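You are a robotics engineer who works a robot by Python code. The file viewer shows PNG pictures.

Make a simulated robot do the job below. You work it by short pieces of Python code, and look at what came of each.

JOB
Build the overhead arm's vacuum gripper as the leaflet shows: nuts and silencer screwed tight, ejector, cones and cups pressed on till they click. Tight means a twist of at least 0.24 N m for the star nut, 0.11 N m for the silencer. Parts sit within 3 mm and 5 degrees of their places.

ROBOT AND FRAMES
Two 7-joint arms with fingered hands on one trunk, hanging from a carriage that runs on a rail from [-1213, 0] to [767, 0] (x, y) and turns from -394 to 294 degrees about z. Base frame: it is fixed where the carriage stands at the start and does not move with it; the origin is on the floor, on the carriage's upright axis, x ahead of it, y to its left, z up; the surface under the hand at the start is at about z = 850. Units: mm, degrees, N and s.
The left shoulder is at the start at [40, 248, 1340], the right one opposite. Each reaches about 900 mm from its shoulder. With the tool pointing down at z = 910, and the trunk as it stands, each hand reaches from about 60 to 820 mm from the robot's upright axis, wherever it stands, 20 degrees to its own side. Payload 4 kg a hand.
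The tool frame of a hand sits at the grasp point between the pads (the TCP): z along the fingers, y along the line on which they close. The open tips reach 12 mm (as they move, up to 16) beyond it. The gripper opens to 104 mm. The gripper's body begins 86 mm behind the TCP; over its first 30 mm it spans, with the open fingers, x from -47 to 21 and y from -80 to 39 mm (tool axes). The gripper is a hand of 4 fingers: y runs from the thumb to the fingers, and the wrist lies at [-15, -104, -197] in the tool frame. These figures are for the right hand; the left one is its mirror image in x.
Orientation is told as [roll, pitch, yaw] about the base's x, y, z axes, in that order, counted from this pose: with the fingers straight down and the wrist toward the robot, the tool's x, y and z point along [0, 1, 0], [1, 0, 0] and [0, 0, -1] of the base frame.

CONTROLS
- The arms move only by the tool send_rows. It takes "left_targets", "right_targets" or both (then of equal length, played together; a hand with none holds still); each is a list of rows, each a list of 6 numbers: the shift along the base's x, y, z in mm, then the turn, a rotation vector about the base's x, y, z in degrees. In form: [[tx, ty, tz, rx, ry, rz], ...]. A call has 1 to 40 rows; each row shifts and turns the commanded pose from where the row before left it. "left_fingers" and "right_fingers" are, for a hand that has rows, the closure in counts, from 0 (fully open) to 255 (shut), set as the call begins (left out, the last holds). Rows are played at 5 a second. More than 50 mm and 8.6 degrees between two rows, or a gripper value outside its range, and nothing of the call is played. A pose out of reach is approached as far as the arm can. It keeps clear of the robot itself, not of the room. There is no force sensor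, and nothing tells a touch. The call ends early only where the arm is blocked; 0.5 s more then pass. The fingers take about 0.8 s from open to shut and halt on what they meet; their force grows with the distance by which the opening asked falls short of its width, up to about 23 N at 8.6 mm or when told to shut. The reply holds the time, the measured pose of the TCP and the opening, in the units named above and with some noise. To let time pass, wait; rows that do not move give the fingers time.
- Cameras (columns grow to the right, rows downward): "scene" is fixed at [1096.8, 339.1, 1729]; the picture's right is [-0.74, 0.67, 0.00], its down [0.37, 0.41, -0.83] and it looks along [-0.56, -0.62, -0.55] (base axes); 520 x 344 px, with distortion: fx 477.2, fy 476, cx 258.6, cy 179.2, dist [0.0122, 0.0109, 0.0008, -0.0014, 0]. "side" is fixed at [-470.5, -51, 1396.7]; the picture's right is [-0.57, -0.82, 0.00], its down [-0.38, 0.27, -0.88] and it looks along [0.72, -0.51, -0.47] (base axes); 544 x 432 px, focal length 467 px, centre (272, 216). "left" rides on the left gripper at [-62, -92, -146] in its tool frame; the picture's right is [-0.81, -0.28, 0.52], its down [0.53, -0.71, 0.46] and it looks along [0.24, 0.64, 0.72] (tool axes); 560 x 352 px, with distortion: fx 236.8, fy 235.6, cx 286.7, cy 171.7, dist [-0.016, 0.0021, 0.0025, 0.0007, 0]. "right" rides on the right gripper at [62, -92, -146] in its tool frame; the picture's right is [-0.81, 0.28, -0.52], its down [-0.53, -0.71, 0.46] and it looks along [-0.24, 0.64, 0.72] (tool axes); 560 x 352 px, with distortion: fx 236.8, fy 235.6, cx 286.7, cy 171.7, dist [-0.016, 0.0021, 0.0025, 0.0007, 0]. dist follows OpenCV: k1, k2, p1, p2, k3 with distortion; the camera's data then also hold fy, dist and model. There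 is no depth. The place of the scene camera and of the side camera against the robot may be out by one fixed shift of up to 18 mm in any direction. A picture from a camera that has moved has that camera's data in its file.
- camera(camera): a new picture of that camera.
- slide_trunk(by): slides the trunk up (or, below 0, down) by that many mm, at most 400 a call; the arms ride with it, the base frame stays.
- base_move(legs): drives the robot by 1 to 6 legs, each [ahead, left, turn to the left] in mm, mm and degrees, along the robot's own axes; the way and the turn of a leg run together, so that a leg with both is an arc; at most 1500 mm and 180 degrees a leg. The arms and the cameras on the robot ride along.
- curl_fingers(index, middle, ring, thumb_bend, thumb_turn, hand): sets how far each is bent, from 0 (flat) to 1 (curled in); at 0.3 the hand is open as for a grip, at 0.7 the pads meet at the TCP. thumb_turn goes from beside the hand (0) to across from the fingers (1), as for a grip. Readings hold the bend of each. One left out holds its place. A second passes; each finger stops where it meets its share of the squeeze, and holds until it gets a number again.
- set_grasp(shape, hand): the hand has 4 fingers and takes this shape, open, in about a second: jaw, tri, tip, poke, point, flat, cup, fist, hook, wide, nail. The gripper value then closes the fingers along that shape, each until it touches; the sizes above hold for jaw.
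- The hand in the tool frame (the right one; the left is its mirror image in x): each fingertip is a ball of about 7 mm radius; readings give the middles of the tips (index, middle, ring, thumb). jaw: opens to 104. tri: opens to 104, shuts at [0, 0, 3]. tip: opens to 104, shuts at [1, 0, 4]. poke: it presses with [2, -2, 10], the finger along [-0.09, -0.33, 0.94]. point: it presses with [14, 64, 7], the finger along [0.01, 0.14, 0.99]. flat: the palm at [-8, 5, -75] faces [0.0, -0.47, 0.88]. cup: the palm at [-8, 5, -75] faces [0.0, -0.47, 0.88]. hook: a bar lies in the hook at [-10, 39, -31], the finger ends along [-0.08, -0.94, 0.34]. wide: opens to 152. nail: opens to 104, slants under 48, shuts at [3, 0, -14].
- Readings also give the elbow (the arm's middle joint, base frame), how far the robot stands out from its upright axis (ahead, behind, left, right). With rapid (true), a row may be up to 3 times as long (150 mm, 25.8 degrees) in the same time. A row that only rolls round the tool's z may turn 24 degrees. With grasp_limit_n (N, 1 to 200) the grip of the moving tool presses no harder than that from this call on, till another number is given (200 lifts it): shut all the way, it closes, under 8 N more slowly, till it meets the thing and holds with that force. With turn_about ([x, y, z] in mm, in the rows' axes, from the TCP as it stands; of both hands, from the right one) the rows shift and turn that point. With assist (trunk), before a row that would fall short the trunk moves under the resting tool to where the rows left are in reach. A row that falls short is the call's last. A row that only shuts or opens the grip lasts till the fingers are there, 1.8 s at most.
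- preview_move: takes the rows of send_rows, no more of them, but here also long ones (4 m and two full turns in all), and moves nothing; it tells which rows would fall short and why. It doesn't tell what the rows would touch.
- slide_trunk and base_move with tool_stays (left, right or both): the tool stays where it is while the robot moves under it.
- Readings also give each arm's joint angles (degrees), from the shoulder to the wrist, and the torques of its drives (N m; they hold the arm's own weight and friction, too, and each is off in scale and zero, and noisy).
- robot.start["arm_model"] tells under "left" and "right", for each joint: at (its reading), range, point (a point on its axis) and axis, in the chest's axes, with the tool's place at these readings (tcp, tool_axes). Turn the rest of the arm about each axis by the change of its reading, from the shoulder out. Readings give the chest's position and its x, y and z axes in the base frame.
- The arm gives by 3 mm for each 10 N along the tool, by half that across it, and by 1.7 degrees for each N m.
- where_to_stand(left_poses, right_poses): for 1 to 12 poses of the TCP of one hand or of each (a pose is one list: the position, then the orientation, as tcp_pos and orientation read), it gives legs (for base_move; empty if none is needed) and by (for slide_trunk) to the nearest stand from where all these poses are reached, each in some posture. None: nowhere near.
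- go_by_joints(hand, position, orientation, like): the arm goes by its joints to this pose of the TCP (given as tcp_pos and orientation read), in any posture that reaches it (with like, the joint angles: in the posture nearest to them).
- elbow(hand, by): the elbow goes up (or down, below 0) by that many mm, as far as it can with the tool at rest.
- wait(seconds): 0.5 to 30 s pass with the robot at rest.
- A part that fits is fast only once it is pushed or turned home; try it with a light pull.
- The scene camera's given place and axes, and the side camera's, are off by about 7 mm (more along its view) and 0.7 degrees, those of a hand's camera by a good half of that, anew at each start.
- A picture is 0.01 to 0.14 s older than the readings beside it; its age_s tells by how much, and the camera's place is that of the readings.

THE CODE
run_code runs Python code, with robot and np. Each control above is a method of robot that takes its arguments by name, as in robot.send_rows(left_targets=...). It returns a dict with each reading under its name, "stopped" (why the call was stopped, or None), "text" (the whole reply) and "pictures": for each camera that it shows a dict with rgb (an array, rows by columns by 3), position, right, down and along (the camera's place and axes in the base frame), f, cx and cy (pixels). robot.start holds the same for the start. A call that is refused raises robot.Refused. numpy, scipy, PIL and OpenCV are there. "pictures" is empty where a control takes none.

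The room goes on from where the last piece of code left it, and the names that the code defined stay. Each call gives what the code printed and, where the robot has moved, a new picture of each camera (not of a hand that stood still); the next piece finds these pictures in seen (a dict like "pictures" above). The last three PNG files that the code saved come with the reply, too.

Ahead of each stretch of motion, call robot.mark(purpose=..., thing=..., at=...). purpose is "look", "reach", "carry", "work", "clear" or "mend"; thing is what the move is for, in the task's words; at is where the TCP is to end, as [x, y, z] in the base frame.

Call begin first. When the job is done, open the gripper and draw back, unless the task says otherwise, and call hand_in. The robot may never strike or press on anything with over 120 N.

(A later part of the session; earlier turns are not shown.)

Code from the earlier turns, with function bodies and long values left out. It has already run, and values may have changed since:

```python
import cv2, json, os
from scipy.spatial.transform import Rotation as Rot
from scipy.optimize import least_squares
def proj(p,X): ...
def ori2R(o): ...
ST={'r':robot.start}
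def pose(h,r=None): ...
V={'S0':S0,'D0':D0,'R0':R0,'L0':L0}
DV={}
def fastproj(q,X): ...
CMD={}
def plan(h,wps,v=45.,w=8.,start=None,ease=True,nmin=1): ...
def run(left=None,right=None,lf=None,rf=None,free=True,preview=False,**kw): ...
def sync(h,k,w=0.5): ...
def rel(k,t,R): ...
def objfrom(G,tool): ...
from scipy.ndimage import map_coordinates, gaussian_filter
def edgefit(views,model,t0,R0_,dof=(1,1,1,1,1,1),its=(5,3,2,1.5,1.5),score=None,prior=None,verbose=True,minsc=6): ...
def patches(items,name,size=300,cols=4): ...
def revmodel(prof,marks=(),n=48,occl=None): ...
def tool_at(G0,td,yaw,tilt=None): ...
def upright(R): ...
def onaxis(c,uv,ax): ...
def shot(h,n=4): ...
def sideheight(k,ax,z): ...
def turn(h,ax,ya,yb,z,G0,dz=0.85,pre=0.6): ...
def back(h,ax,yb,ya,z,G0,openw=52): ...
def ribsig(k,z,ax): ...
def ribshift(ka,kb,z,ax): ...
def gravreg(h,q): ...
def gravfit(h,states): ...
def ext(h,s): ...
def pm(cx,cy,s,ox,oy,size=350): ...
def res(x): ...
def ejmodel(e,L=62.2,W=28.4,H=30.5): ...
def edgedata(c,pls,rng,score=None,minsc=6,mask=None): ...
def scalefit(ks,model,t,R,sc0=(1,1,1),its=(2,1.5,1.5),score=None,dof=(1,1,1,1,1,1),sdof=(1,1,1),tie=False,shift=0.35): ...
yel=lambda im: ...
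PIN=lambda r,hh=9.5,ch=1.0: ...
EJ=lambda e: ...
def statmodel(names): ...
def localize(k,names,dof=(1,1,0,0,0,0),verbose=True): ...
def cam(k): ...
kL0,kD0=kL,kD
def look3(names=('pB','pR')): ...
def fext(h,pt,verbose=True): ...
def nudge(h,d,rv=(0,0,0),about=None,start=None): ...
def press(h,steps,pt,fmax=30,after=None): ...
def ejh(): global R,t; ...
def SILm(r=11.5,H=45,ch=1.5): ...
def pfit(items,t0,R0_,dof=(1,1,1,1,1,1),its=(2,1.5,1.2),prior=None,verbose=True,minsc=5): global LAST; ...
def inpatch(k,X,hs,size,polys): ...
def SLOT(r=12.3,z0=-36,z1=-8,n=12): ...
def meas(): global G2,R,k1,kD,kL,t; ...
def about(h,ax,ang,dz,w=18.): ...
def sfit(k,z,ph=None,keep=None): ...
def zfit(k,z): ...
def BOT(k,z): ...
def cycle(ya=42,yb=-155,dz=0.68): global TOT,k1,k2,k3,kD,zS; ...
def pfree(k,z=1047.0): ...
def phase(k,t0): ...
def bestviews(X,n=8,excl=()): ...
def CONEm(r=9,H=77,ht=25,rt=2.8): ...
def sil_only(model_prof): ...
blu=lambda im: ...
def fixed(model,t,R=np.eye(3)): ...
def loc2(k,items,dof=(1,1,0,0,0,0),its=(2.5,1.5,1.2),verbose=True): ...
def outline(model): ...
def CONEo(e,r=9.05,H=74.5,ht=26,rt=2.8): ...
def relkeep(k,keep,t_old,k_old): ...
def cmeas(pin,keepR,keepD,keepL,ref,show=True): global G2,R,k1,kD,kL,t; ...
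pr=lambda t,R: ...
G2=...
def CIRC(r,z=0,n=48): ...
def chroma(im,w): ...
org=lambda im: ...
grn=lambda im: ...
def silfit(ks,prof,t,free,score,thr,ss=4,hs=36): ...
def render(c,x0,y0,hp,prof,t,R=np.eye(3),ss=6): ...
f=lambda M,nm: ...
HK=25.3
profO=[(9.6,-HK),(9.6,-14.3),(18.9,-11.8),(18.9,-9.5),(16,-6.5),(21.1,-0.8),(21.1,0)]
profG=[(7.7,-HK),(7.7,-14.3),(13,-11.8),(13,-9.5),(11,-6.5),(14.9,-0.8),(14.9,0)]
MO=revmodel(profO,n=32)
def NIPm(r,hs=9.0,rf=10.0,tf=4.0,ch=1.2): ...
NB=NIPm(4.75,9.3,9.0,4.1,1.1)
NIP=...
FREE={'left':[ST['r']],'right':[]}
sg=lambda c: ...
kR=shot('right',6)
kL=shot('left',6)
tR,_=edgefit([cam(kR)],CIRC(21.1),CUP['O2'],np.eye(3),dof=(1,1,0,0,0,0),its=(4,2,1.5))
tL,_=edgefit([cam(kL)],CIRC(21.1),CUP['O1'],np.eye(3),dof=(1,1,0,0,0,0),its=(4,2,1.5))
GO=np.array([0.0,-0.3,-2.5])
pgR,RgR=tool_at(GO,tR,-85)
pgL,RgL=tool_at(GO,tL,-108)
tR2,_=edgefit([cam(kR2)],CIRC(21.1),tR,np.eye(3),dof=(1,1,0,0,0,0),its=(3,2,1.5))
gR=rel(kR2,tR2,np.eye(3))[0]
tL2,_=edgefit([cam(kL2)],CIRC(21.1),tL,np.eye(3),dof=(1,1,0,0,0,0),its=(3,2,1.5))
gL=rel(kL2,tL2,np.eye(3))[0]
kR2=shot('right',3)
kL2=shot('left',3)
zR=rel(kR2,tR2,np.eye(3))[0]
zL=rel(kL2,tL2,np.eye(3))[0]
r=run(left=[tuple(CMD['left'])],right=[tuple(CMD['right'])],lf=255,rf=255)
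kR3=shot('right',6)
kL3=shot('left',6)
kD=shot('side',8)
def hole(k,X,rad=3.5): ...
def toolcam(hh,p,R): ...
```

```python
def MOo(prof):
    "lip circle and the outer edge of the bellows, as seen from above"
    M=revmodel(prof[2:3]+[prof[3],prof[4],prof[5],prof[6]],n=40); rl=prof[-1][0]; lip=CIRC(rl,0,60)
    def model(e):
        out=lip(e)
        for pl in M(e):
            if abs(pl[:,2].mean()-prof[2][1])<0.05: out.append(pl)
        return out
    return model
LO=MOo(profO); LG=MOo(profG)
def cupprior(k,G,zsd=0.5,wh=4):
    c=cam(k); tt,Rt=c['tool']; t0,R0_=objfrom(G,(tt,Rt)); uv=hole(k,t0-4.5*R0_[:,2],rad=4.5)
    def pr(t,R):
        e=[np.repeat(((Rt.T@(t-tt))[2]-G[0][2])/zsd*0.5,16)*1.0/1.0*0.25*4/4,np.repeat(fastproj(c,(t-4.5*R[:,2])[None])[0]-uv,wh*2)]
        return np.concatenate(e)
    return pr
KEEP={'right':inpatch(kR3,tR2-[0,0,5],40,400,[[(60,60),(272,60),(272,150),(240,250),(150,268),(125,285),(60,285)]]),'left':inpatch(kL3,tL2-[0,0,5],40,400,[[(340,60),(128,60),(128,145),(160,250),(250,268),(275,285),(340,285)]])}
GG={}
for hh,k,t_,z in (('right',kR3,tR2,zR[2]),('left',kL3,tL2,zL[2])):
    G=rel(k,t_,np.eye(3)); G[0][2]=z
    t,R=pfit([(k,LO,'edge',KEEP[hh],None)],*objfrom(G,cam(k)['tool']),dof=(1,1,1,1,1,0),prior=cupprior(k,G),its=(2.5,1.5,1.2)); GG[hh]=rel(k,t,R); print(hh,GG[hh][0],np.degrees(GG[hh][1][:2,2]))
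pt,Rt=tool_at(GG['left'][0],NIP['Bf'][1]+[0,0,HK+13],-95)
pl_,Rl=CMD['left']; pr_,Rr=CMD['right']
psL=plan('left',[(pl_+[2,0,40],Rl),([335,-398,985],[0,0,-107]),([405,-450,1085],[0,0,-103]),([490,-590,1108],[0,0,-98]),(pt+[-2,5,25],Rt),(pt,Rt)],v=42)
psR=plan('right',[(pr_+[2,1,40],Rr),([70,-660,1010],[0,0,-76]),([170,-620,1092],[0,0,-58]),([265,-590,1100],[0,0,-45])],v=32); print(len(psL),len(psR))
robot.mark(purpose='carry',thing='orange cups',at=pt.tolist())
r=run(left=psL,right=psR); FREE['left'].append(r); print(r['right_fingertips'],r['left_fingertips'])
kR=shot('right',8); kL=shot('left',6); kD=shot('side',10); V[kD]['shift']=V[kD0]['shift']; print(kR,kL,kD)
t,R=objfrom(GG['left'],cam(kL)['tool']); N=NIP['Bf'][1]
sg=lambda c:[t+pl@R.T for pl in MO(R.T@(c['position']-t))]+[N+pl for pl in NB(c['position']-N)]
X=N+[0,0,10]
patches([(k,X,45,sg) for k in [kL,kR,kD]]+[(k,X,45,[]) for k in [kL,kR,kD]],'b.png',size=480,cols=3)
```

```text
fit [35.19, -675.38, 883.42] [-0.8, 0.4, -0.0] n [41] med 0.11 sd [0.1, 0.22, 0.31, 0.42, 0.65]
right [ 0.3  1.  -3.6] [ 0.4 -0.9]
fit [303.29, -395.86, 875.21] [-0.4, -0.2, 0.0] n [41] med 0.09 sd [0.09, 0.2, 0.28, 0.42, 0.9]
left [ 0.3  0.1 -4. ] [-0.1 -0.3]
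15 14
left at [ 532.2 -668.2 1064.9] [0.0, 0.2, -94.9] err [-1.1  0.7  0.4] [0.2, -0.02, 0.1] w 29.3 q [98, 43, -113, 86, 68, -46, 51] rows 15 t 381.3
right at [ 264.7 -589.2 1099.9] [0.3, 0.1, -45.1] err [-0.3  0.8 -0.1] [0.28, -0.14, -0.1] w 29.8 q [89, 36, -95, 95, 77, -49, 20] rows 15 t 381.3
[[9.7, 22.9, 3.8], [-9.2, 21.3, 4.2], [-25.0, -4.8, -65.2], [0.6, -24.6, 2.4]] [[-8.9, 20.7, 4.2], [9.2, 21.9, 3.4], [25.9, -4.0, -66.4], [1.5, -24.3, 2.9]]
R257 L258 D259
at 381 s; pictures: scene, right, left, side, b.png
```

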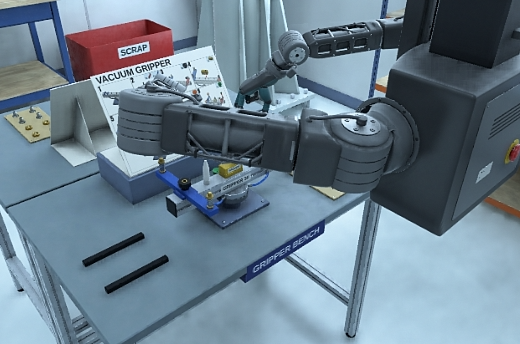

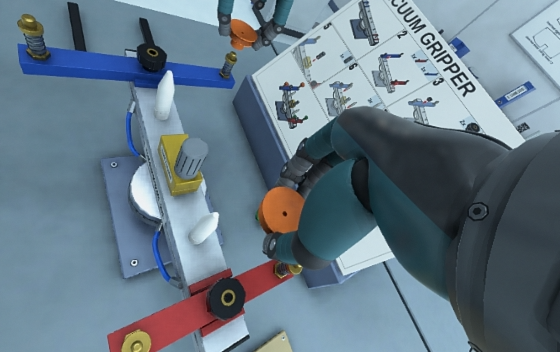

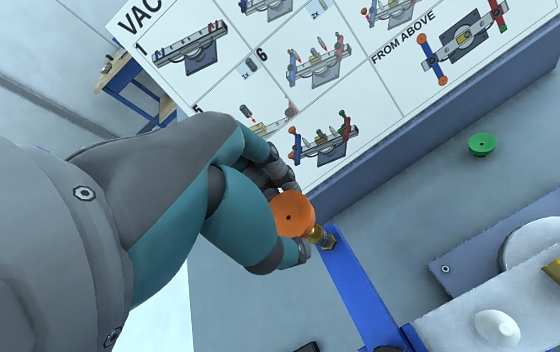

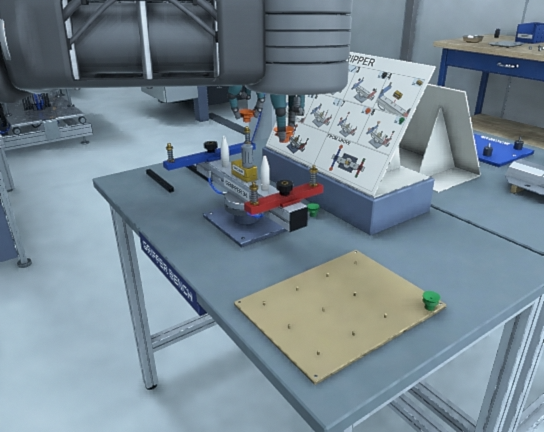

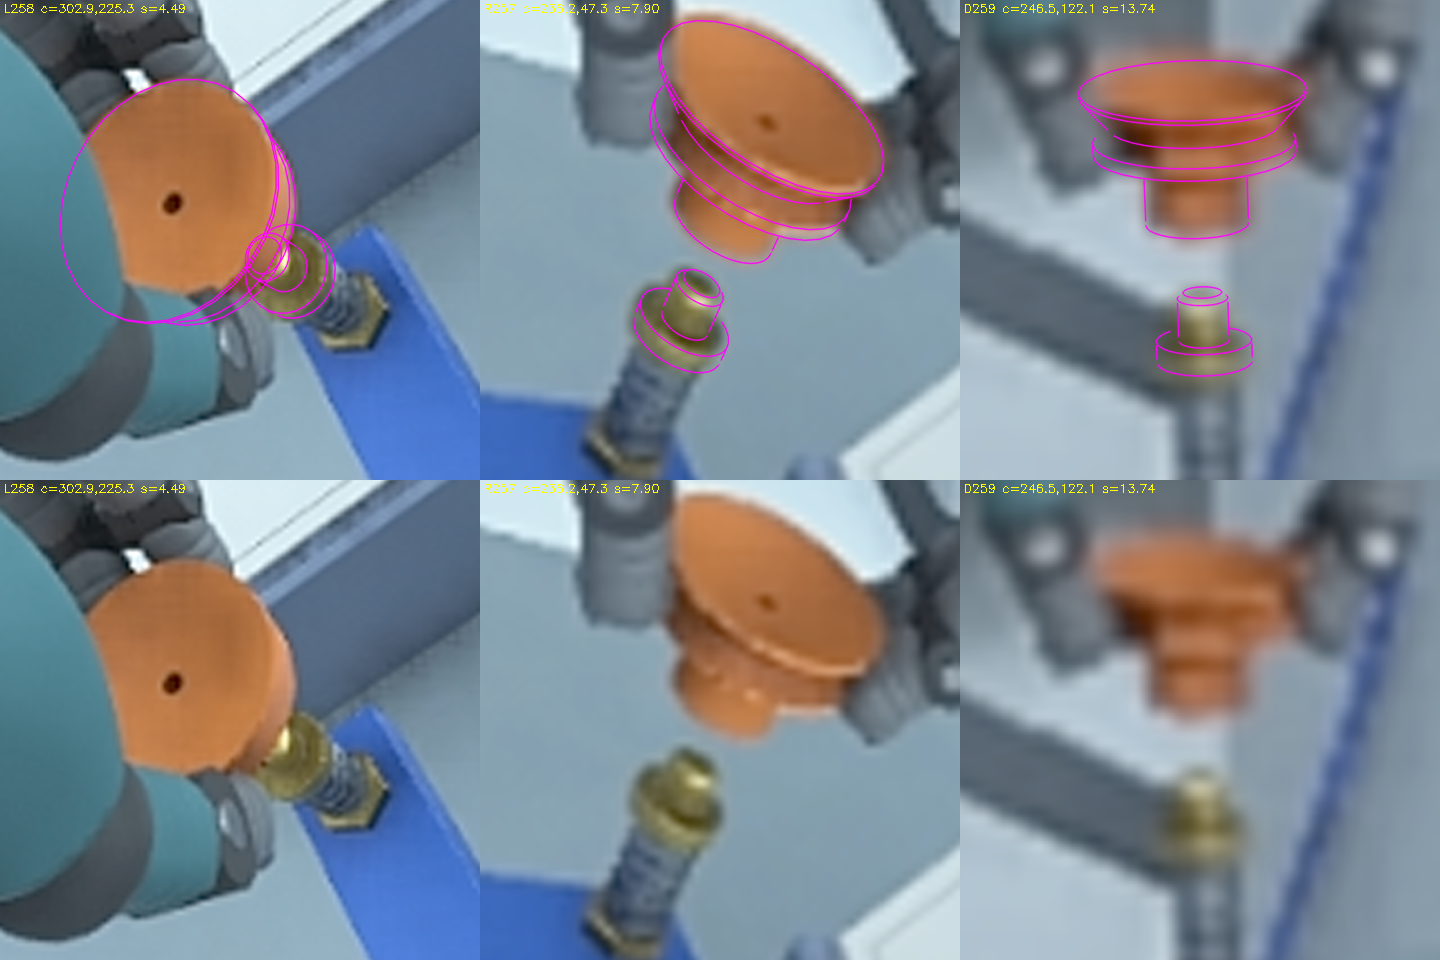

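```python
def locN(k,M,N,keep=None,its=(2,1.5,1.2),base=None,score=None):
    DV.pop(k,None); V[k]['shift']=np.zeros(3) if base is None else np.array(base,float); c=cam(k); d=N-c['position']; d/=np.linalg.norm(d)
    t,_=pfit([(k,M,'edge',keep,score)],N,np.eye(3),dof=(1,1,1,0,0,0),its=its,prior=lambda t,R:np.repeat((t-N)@d*0.5,200),verbose=False)
    V[k]['shift']=V[k]['shift']-(t-N); print(k,'shift',V[k]['shift'].round(2).tolist(),'n',len(LAST[0][2][0]))
def notcol(k,score,thr,dil=1):
    m=(score(cam(k)['rgb'].astype(float))>thr).astype(np.uint8); m=cv2.dilate(m,np.ones((2*dil+1,2*dil+1),np.uint8))
    return lambda uv:m[np.clip(np.round(uv[:,1]).astype(int),0,m.shape[0]-1),np.clip(np.round(uv[:,0]).astype(int),0,m.shape[1]-1)]==0
red=lambda im:chroma(im,(1,-1,0))
def STEM(prof):
    M=revmodel(prof,n=40); rs=prof[0][0]
    def model(e): return [pl for pl in M(e) if np.hypot(pl[:,0],pl[:,1]).max()<rs+0.1 and pl[:,2].min()<-HK+3]
    return model
SO=STEM(profO); SG_=STEM(profG)
def cupmeas(hh,nm,others,prof,col,thr,X=None,show=True,nip=True):
    global kH,kO,t,R,G2
    M,N=NIP[nm]; Mfull=revmodel(prof,n=32); L_=MOo(prof); S_=STEM(prof)
    for k in [kH]+kO:
        if nip: locN(k,M,N,keep=notcol(k,col,thr,2 if k==kH else 1),base=V[kD0]['shift'] if k[0]=='D' else None)
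    G=GG[hh]; t0,R0_=objfrom(G,cam(kH)['tool'])
    items=[(kH,L_,'edge',KEEP[hh],None)]+[(k,m,'edge',None,None) for k in kO for m in ((S_,S_,CIRC(prof[-1][0])))]
    t,R=pfit(items,t0,R0_,dof=(1,1,1,1,1,0),prior=cupprior(kH,G,zsd=1.0),its=(2,1.5,1.2)); G2=rel(kH,t,R); b=t-HK*R[:,2]
    print('  foot - nipple top',(b-N).round(2).tolist(),'tilt',np.degrees(R[:2,2]).round(1).tolist(),'in tool',G2[0],np.degrees(G2[1][:2,2]))
    sg=lambda c:[t+pl@R.T for pl in Mfull(R.T@(c['position']-t))]+[N+pl for pl in M(c['position']-N)]
    ks=[kH]+kO
    if show: patches([(k,N+[0,0,10],34,sg) for k in ks]+[(k,N+[0,0,10],34,[]) for k in ks],'b.png',size=480,cols=len(ks))
    return b-N
kH=kL; kO=[kR,kD]
d=cupmeas('left','Bf',kO,profO,red,35)
kO=[kR]; d1=cupmeas('left','Bf',kO,profO,red,35,show=False)
kO=[kD]; d2=cupmeas('left','Bf',kO,profO,red,35,show=False)
kO=[kR,kD]; d=cupmeas('left','Bf',kO,profO,red,35)
```

```text
L258 shift [-0.66, -0.7, 0.18] n 49
R257 shift [-0.55, -0.9, 0.04] n 104
D259 shift [-0.51, -1.22, -0.96] n 99
fit [533.09, -669.25, 1069.17] [-0.3, -2.4, 13.0] n [38, 21, 21, 49, 31, 31, 47] med 0.17 sd [0.1, 0.11, 0.1, 0.3, 0.28]
  foot - nipple top [0.57, -0.15, 13.69] tilt [-2.4, -0.2] in tool [ 0.5  0.3 -4.2] [-2.4  0.2]
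L258 shift [-0.66, -0.7, 0.18] n 49
R257 shift [-0.55, -0.9, 0.04] n 104
fit [533.11, -669.18, 1069.16] [-0.3, -2.6, 12.9] n [38, 21, 21, 49] med 0.1 sd [0.1, 0.12, 0.11, 0.32, 0.29]
  foot - nipple top [0.66, -0.04, 13.69] tilt [-2.6, -0.3] in tool [ 0.5  0.2 -4.2] [-2.6  0.3]
L258 shift [-0.66, -0.7, 0.18] n 49
D259 shift [-0.51, -1.22, -0.96] n 99
fit [533.22, -668.9, 1069.38] [-0.7, 0.7, 12.9] n [40, 33, 33, 45] med 0.15 sd [0.08, 0.12, 0.14, 0.35, 0.49]
  foot - nipple top [-0.62, -0.25, 13.88] tilt [0.5, 0.8] in tool [ 0.6 -0.1 -4.5] [ 0.4 -1.1]
L258 shift [-0.66, -0.7, 0.18] n 49
R257 shift [-0.55, -0.9, 0.04] n 104
D259 shift [-0.51, -1.22, -0.96] n 99
fit [533.09, -669.25, 1069.17] [-0.3, -2.4, 13.0] n [38, 21, 21, 49, 31, 31, 47] med 0.17 sd [0.1, 0.11, 0.1, 0.3, 0.28]
  foot - nipple top [0.57, -0.15, 13.69] tilt [-2.4, -0.2] in tool [ 0.5  0.3 -4.2] [-2.4  0.2]
at 381 s; pictures: b.png
```

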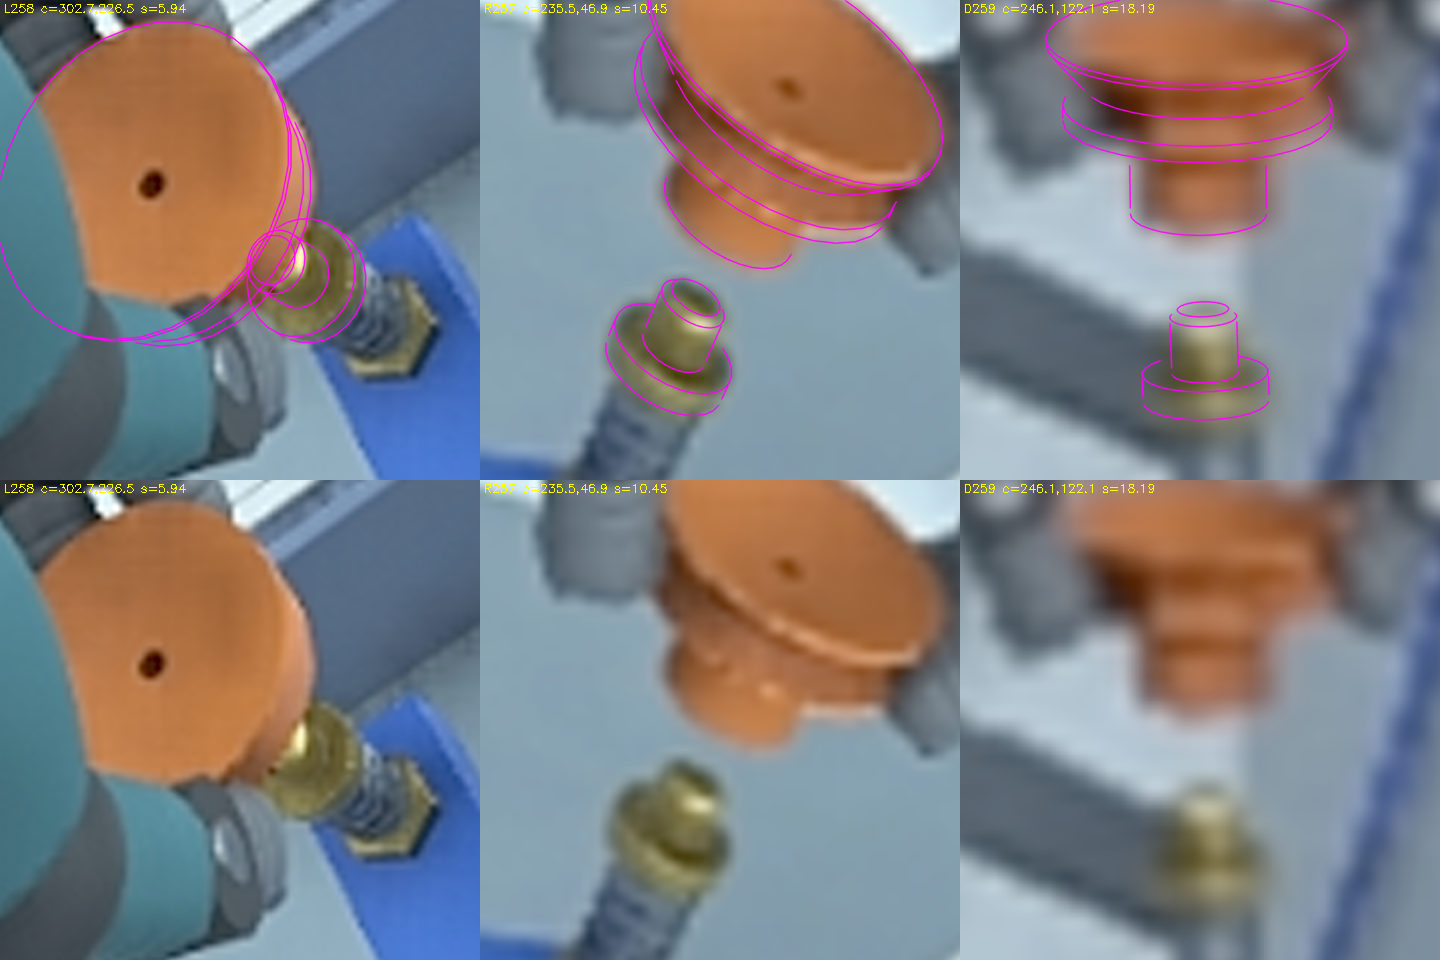

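```python
hh='left'; GG[hh]=G2; N=NIP['Bf'][1]
def foot_cmd(hh): G=GG[hh]; return CMD[hh][0]+CMD[hh][1]@(G[0]-HK*G[1][:,2])
rv=0.6*np.degrees(Rot.from_matrix(upright(R)@R.T).as_rotvec())
tgt=nudge(hh,[-0.3,0.15,2.5-d[2]],rv,about=foot_cmd(hh))
robot.mark(purpose='carry',thing='orange cup',at=(tgt[0]+[0,0,-10]).tolist())
r=run(left=plan(hh,[tgt],v=5,w=1.5,nmin=3)); FREE['left']+=[r,r]; gravfit('left',FREE['left']); fext(hh,N)
shH=V[kH]['shift'].copy()
def again(hh,nm,prof,col,thr,others,show=True,nipH=False):
    global kH,kO
    kH=shot(hh,6); kO=[shot(o,10) for o in others]; M,N=NIP[nm]
    for k in kO: locN(k,M,N,keep=notcol(k,col,thr,1),base=V[kD0]['shift'] if k[0]=='D' else None)
    V[kH]['shift']=shH.copy()
    if nipH: nipH(kH)
    return cupmeas(hh,nm,kO,prof,col,thr,show=show,nip=False)
d=again(hh,'Bf',profO,red,35,['right','side']); print(ST['r']['left_fingertips'])
```

```text
left at [ 532.8 -669.1 1053.1] [-1.4, -0.4, -94.9] err [-0.7 -0.4 -0.2] [-0.14, -0.03, 0.1] w 29.2 q [96, 43, -113, 86, 67, -43, 52] rows 4 t 382.4
left 6 res [0.35, 0.38, 0.19, 0.27, 0.04, 0.03, 0.01]
  hand pushes with [-0.1 -0.1 -0.2] twist -0.01
R261 shift [-0.21, -1.03, 0.6] n 53
D262 shift [1.35, 1.32, -0.16] n 58
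fit [533.48, -669.91, 1058.33] [0.9, -1.8, 12.9] n [37, 19, 19, 49, 32, 32, 42] med 0.27 sd [0.08, 0.11, 0.12, 0.32, 0.32]
  foot - nipple top [0.57, -0.36, 2.84] tilt [-1.6, -1.2] in tool [-0.  -0.5 -5.1] [-2.9  1.6]
[[-8.9, 20.7, 4.2], [9.2, 21.9, 3.4], [25.9, -4.0, -66.4], [0.1, -23.8, 2.7]]
at 382 s; pictures: scene, left, side, b.png
```

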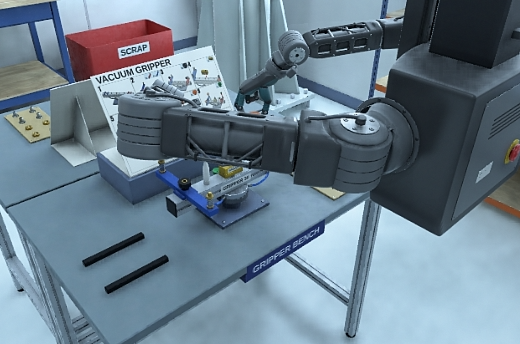

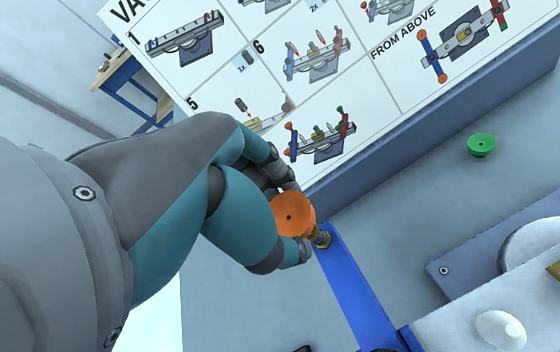

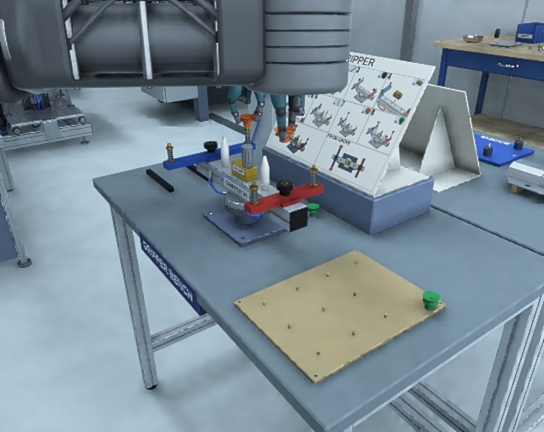

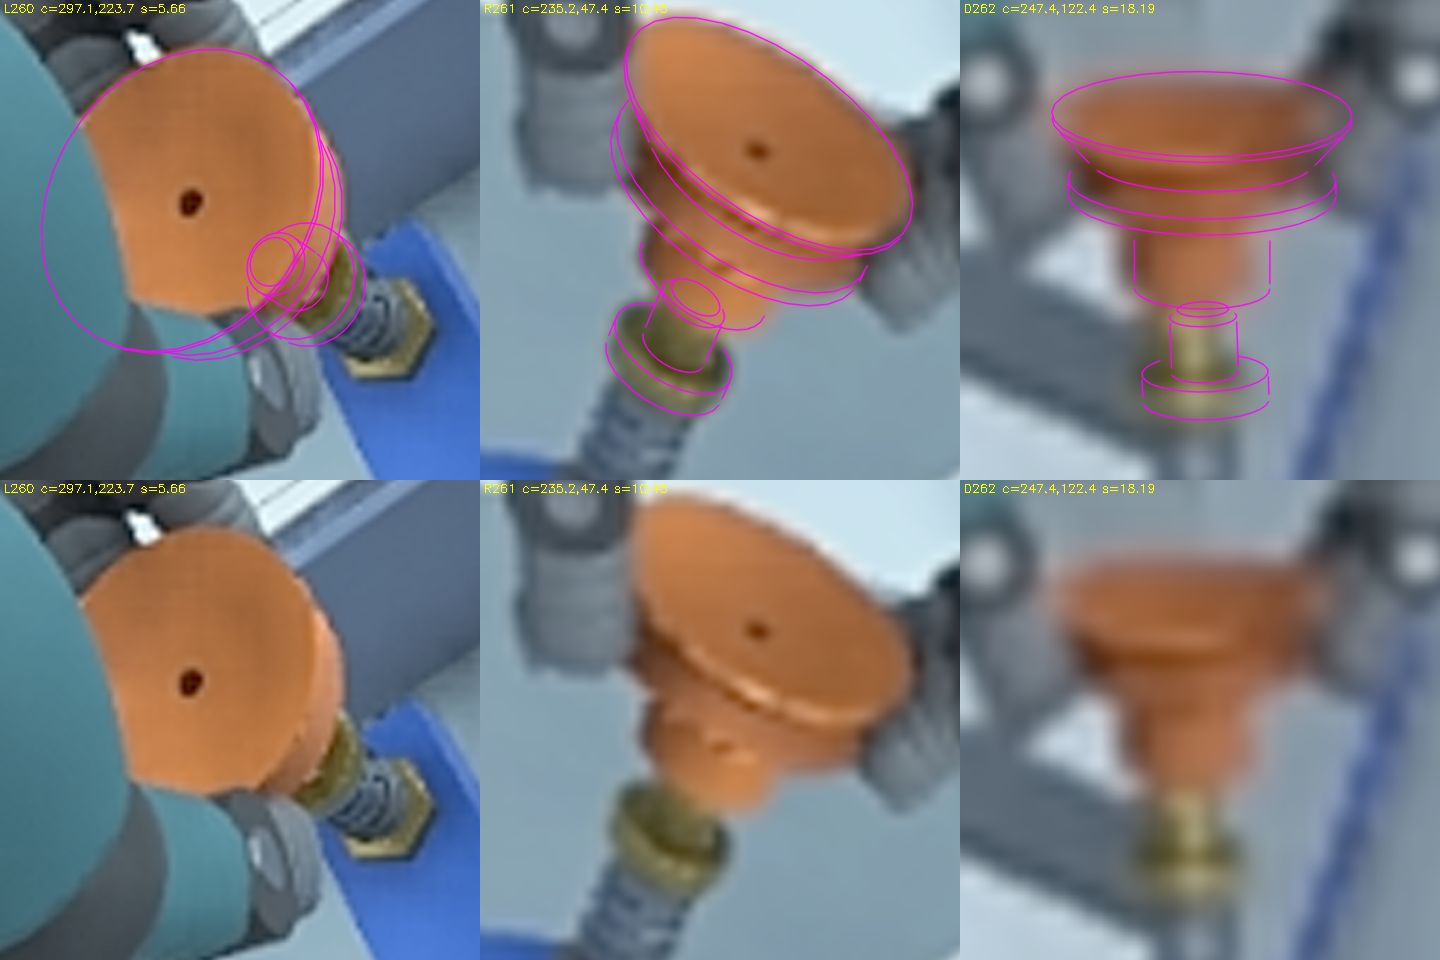

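```python
shD=V['D259']['shift'].copy()
def tieto(k,kref,X,hs=40,mask=None):
    "tie picture k to picture kref by matching the patch round X (a fixed place)"
    DV.pop(k,None); V[k]['shift']=V[kref]['shift'].copy(); c=cam(k); cr=cam(kref); X=np.array(X,float)
    d=X-c['position']; d/=np.linalg.norm(d); u=np.cross([0,0,1],d); u/=np.linalg.norm(u); v=np.cross(d,u)
    a=np.arange(-hs,hs+0.01,hs/30); A,B=np.meshgrid(a,a); P=X+A.reshape(-1,1)*u+B.reshape(-1,1)*v
    def samp(c,P):
        uv=fastproj(c,P); im=cv2.GaussianBlur(c['rgb'].astype(np.float32),(0,0),0.6); return np.stack([map_coordinates(im[...,j],[uv[:,1],uv[:,0]],order=1,mode='nearest') for j in range(3)],1)
    Ir=samp(cr,P)
    def res(x):
        I=samp(c,P+x[0]*u+x[1]*v); return (I*x[2]-Ir).ravel()
    best=None
    for x0 in ([0,0,1],[1.5,0,1],[-1.5,0,1],[0,1.5,1],[0,-1.5,1]):
        o=least_squares(res,x0,loss='cauchy',f_scale=6,diff_step=None,x_scale=[1,1,0.05],jac='3-point') if False else least_squares(lambda y:res([y[0]-100,y[1]-100,y[2]]),[x0[0]+100,x0[1]+100,1],loss='cauchy',f_scale=6,diff_step=[1e-3,1e-3,1e-3])
        if best is None or o.cost<best.cost: best=o
    x=best.x-[100,100,0]; V[k]['shift']=V[k]['shift']-(x[0]*u+x[1]*v); print(k,'tied to',kref,V[k]['shift'].round(2).tolist(),'res',np.median(np.abs(best.fun)).round(1))
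V[kO[1]]['shift']=shD.copy()
tieto(kO[0],'R257',N-[0,0,28],hs=16); tieto(kH,'L258',N-[0,0,40],hs=14)
d=cupmeas(hh,'Bf',kO,profO,red,35,nip=False)
```

```text
R261 tied to R257 [-0.46, -1.09, 0.29] res 3.0
L260 tied to L258 [-0.22, -0.14, 0.03] res 4.4
fit [534.16, -669.97, 1057.27] [-0.5, -0.8, 13.0] n [36, 20, 20, 49, 30, 30, 45] med 0.19 sd [0.09, 0.11, 0.12, 0.29, 0.32]
  foot - nipple top [0.96, -1.09, 1.77] tilt [-0.9, 0.3] in tool [ 0.3  0.1 -4.2] [-2.3  0.1]
at 382 s; pictures: b.png
```

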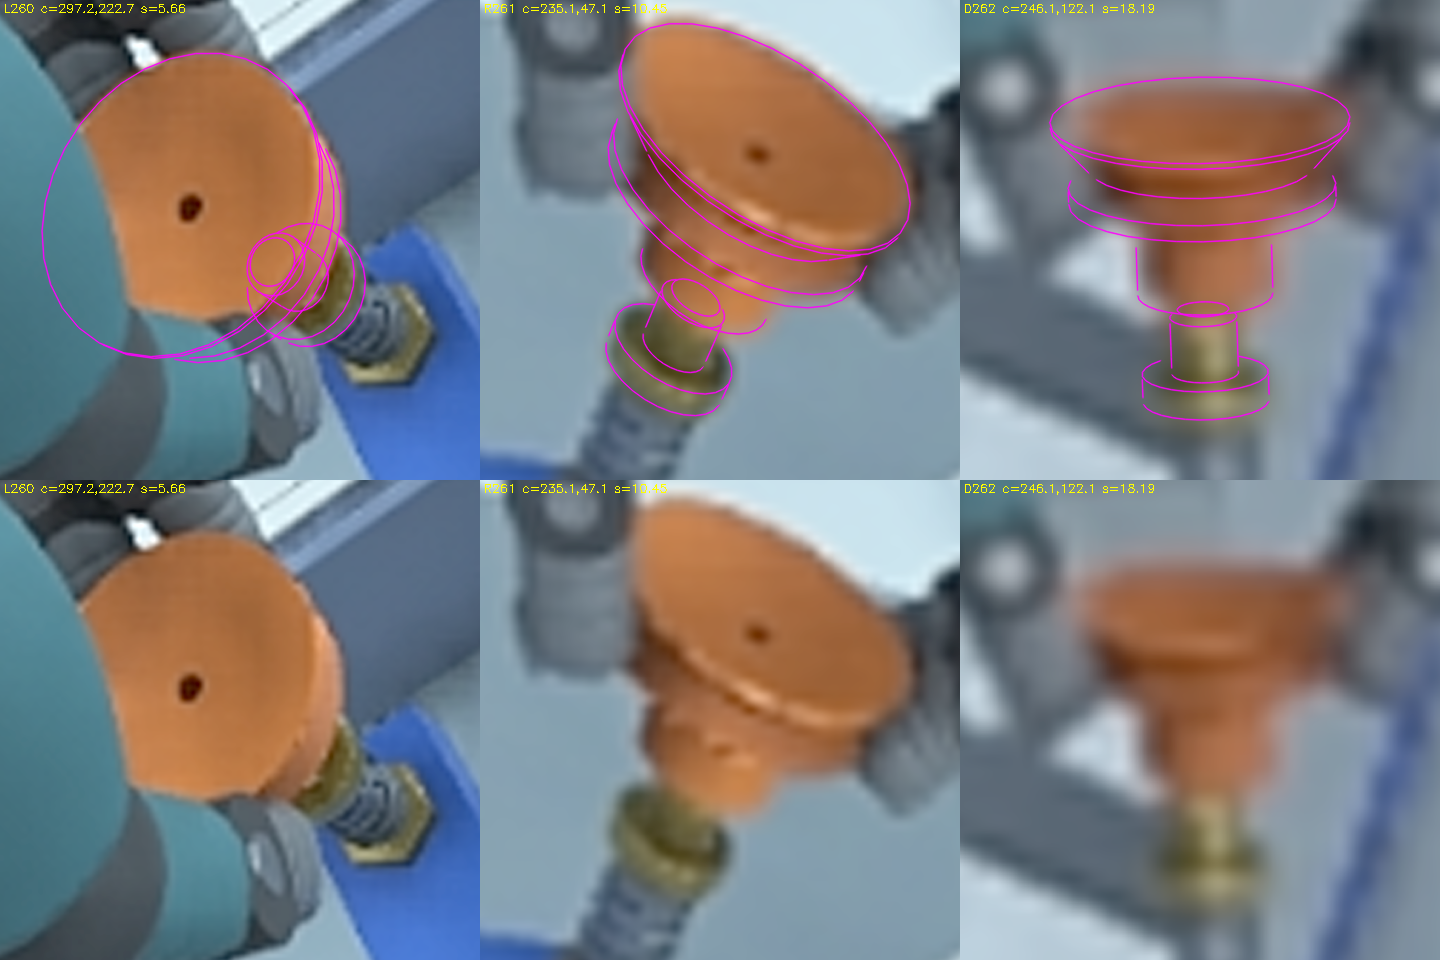

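```python
GG[hh]=G2; refs={'H':'L258','O':'R257'}
def again(hh,nm,prof,col,thr,others,show=True):
    global kH,kO
    kH=shot(hh,6); kO=[shot(o,10) for o in others]; M,N=NIP[nm]
    for k in kO:
        if k[0] in 'DS': V[k]['shift']=shD.copy() if k[0]=='D' else shS.copy()
        else: tieto(k,refs['O'],N-[0,0,30],hs=15)
    tieto(kH,refs['H'],N-[0,0,41],hs=13)
    return cupmeas(hh,nm,kO,prof,col,thr,show=show,nip=False)
p,Rc=CMD[hh]; dd=np.array([-0.8,0.9,0])
r=run(left=[(p+dd+[0,0,z],Rc) for z in (-0.5,-3,-6)]); w=fext(hh,N); print(r['left_fingertips'])
d=again(hh,'Bf',profO,red,35,['right','side'])
```

```text
left at [ 533.1 -668.3 1048.3] [-1.4, -0.4, -94.8] err [ 0.4 -0.5  1. ] [-0.14, -0.03, 0.2] w 29.2 q [96, 43, -113, 86, 66, -43, 52] rows 3 t 384.0
  hand pushes with [-0.7  0.9 -1.7] twist -0.04
[[-8.6, 21.3, 3.7], [9.2, 21.9, 3.4], [25.9, -4.0, -66.4], [0.1, -23.8, 2.7]]
R264 tied to R257 [-0.4, -1.13, 0.39] res 3.8
L263 tied to L258 [-0.35, -0.32, 0.08] res 5.0
fit [533.51, -669.74, 1051.38] [-0.6, -1.9, 13.0] n [37, 21, 21, 47, 31, 31, 49] med 0.21 sd [0.08, 0.11, 0.12, 0.3, 0.34]
  foot - nipple top [0.8, -0.8, -4.1] tilt [-2.0, 0.1] in tool [ 0.5  0.8 -3.3] [-3.5  0.4]
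at 384 s; pictures: scene, left, side, b.png
```

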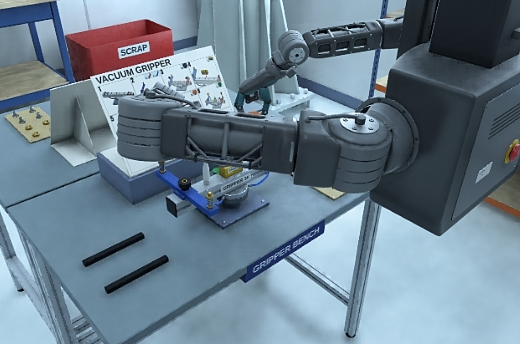

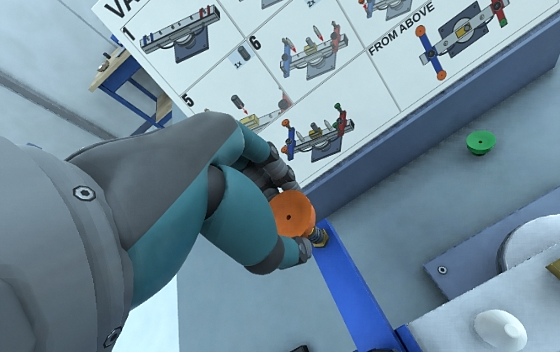

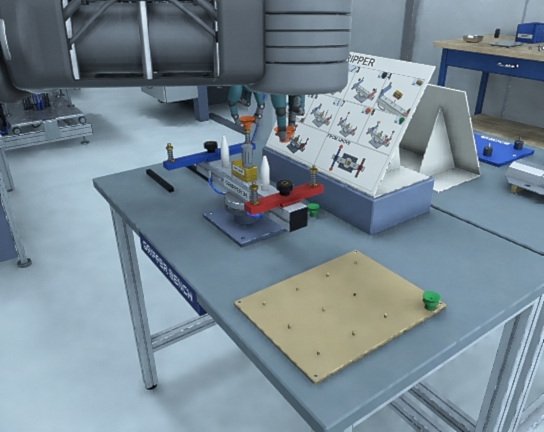

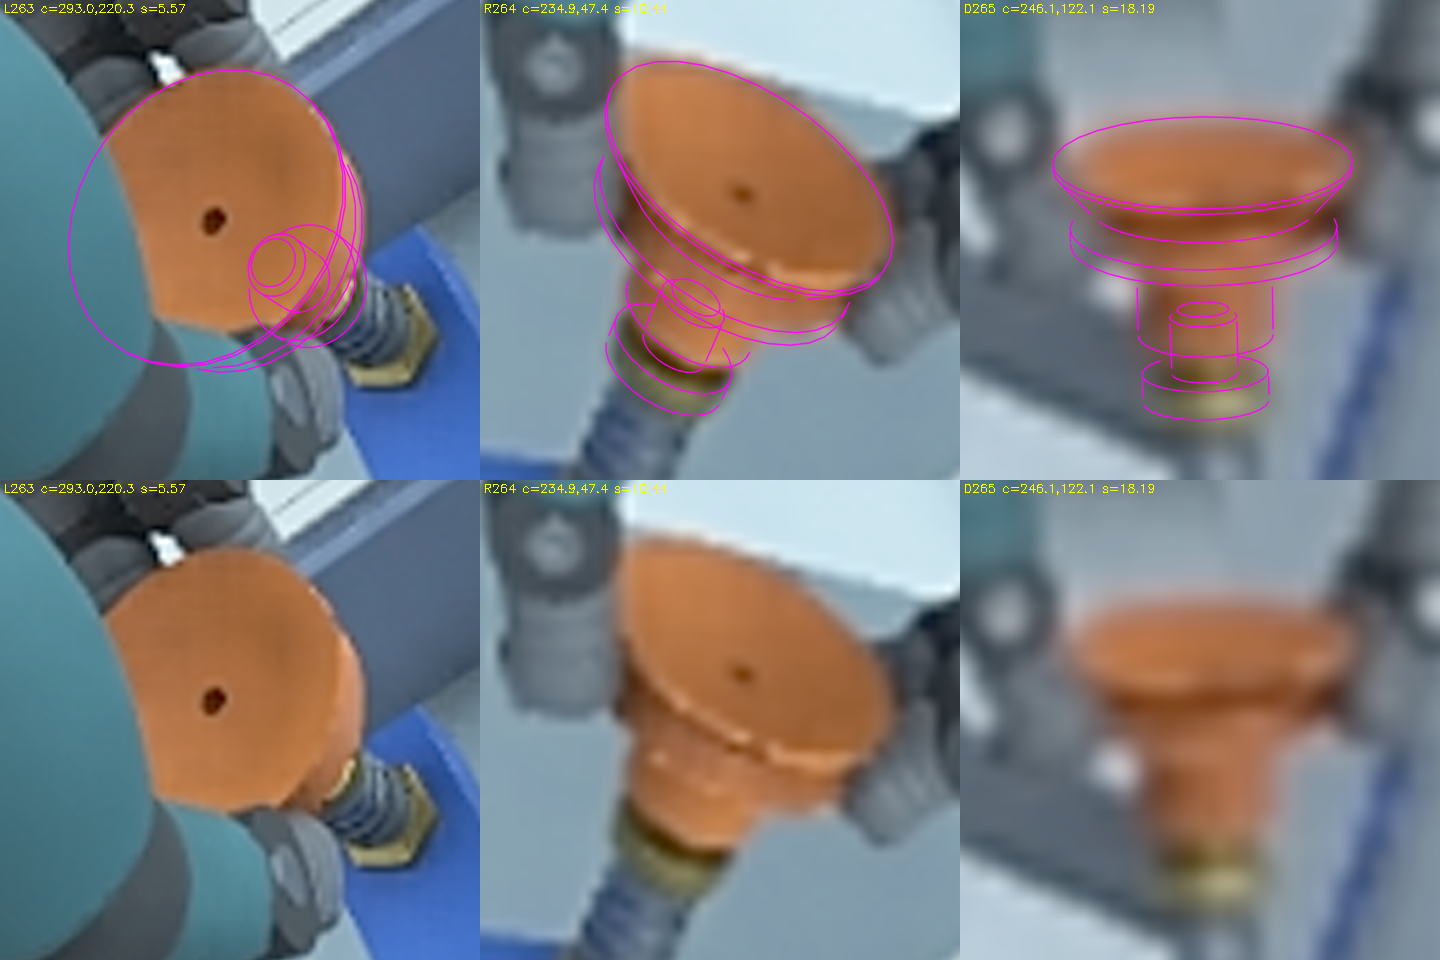

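```python
robot.mark(purpose='work',thing='orange cup',at=(CMD[hh][0]+[0,0,-5]).tolist())
press(hh,[5.5,4,3,3],N,fmax=13.5)
d=again(hh,'Bf',profO,red,35,['right','side'])
```

```text
left at [ 533.1 -667.1 1042.9] [-1.4, -0.4, -94.8] err [0.4 0.7 1.1] [-0.14, -0.03, 0.2] w 29.2 q [95, 43, -113, 86, 66, -43, 53] rows 2 t 384.7
  hand pushes with [-1.2  1.6 -3.4] twist 0.05
  tips [[-8.6, 21.3, 3.7], [9.2, 21.9, 3.4], [25.9, -4.0, -66.4], [0.1, -23.8, 2.7]]
left at [ 532.1 -668.7 1040.5] [-1.4, -0.5, -94.8] err [-0.6 -0.9  2.7] [-0.24, -0.02, 0.2] w 29.2 q [95, 43, -113, 86, 66, -42, 53] rows 2 t 385.2
  hand pushes with [-2.   0.9 -7.3] twist 0.1
  tips [[-8.6, 21.3, 3.7], [8.2, 21.5, 2.8], [25.9, -4.0, -66.4], [0.1, -23.8, 2.7]]
left at [ 532.1 -669.  1040.3] [-1.5, -0.6, -94.9] err [-0.6 -1.2  5.5] [-0.33, 0.08, 0.1] w 28.7 q [95, 43, -112, 86, 66, -42, 53] rows 2 t 385.9
  hand pushes with [ -2.8  -1.3 -12.3] twist -0.03
  tips [[-8.4, 20.7, 3.6], [7.9, 22.3, 3.1], [25.9, -4.0, -66.4], [0.1, -23.8, 2.7]]
left at [ 533.8 -670.  1040.9] [-1.3, -0.6, -95.0] err [ 1.1 -2.2  9.1] [-0.35, -0.12, -0.0] w 28.7 q [95, 43, -112, 86, 65, -42, 53] rows 2 t 386.6
  hand pushes with [ -3.   -3.6 -17.1] twist -0.03
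  tips [[-8.4, 20.7, 3.6], [7.5, 21.3, 2.9], [25.9, -4.0, -66.4], [0.0, -25.5, 3.1]]
R267 tied to R257 [0.33, 0.01, 0.4] res 3.2
L266 tied to L258 [-0.61, -0.43, 0.06] res 6.4
fit [534.08, -670.56, 1045.44] [-0.4, -2.3, 12.9] n [38, 19, 19, 49, 31, 31, 49] med 0.21 sd [0.08, 0.12, 0.13, 0.3, 0.39]
  foot - nipple top [1.53, -1.51, -10.04] tilt [-2.4, -0.1] in tool [ 0.6  0.  -4.7] [-3.7  0.8]
at 387 s; pictures: scene, left, side, b.png
```

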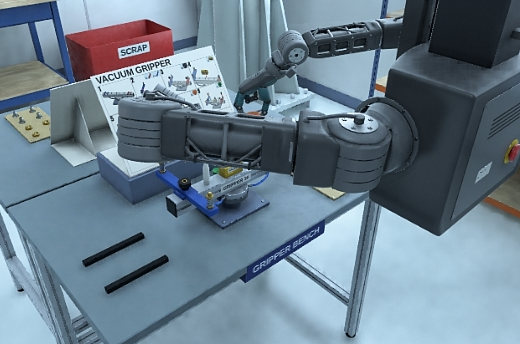

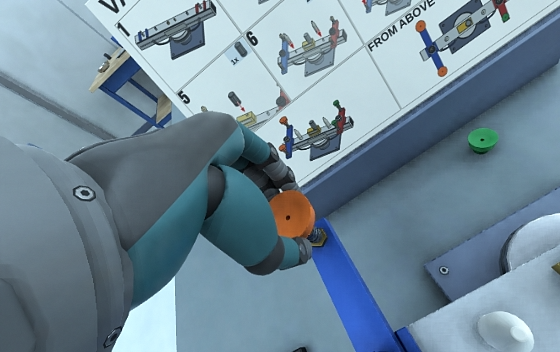

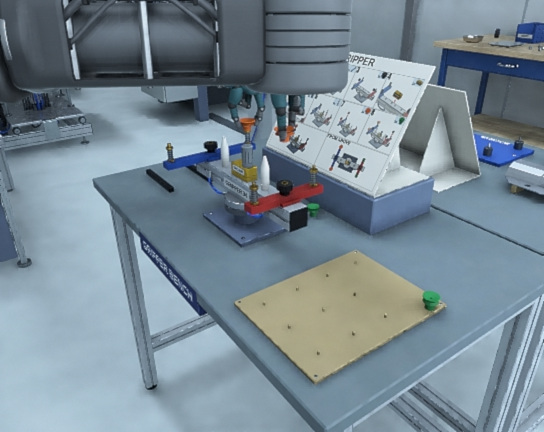

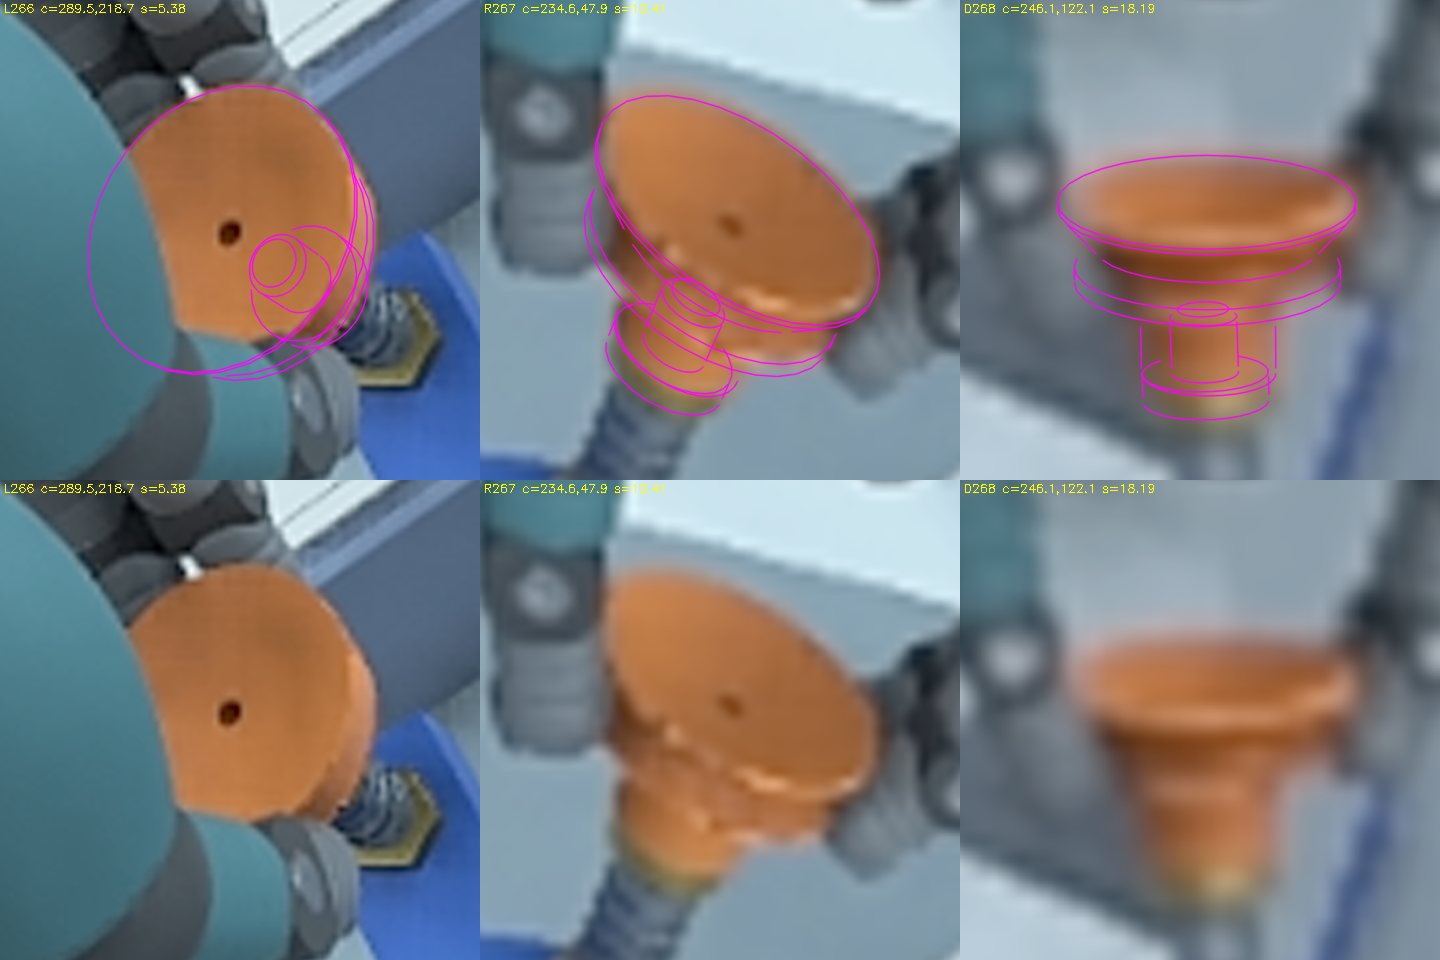

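```python
def pull(hh,pt,extra=3.8):
    e=pose(hh)[0][2]-CMD[hh][0][2]; p,Rc=CMD[hh]; up=e+extra
    run(**{hh:[(p+[0,0,up*f],Rc) for f in (0.33,0.66,0.88,1)]}); w=fext(hh,pt); print(ST['r'][hh+'_fingertips']); return w
w=pull(hh,N,4.2)
d=again(hh,'Bf',profO,red,35,['right','side'])
```

```text
left at [ 533.1 -668.2 1042. ] [-1.3, -0.2, -95.0] err [ 0.4 -0.4 -3.1] [0.05, -0.15, -0.0] w 29.9 q [95, 43, -112, 86, 66, -43, 52] rows 4 t 387.6
  hand pushes with [-0.9  4.8  2.9] twist 0.1
[[-8.7, 22.0, 4.7], [8.2, 23.4, 4.0], [25.9, -4.0, -66.4], [0.3, -23.7, 2.5]]
R270 tied to R257 [-0.06, 0.37, -0.33] res 3.4
L269 tied to L258 [0.37, -0.99, 0.58] res 6.7
fit [534.13, -670.57, 1045.54] [-0.3, -1.9, 12.8] n [39, 20, 20, 49, 31, 31, 49] med 0.22 sd [0.1, 0.13, 0.13, 0.31, 0.37]
  foot - nipple top [1.37, -1.51, -9.95] tilt [-1.9, -0.1] in tool [ 0.7  1.6 -3.1] [-3.1  0.4]
at 388 s; pictures: scene, side, b.png
```

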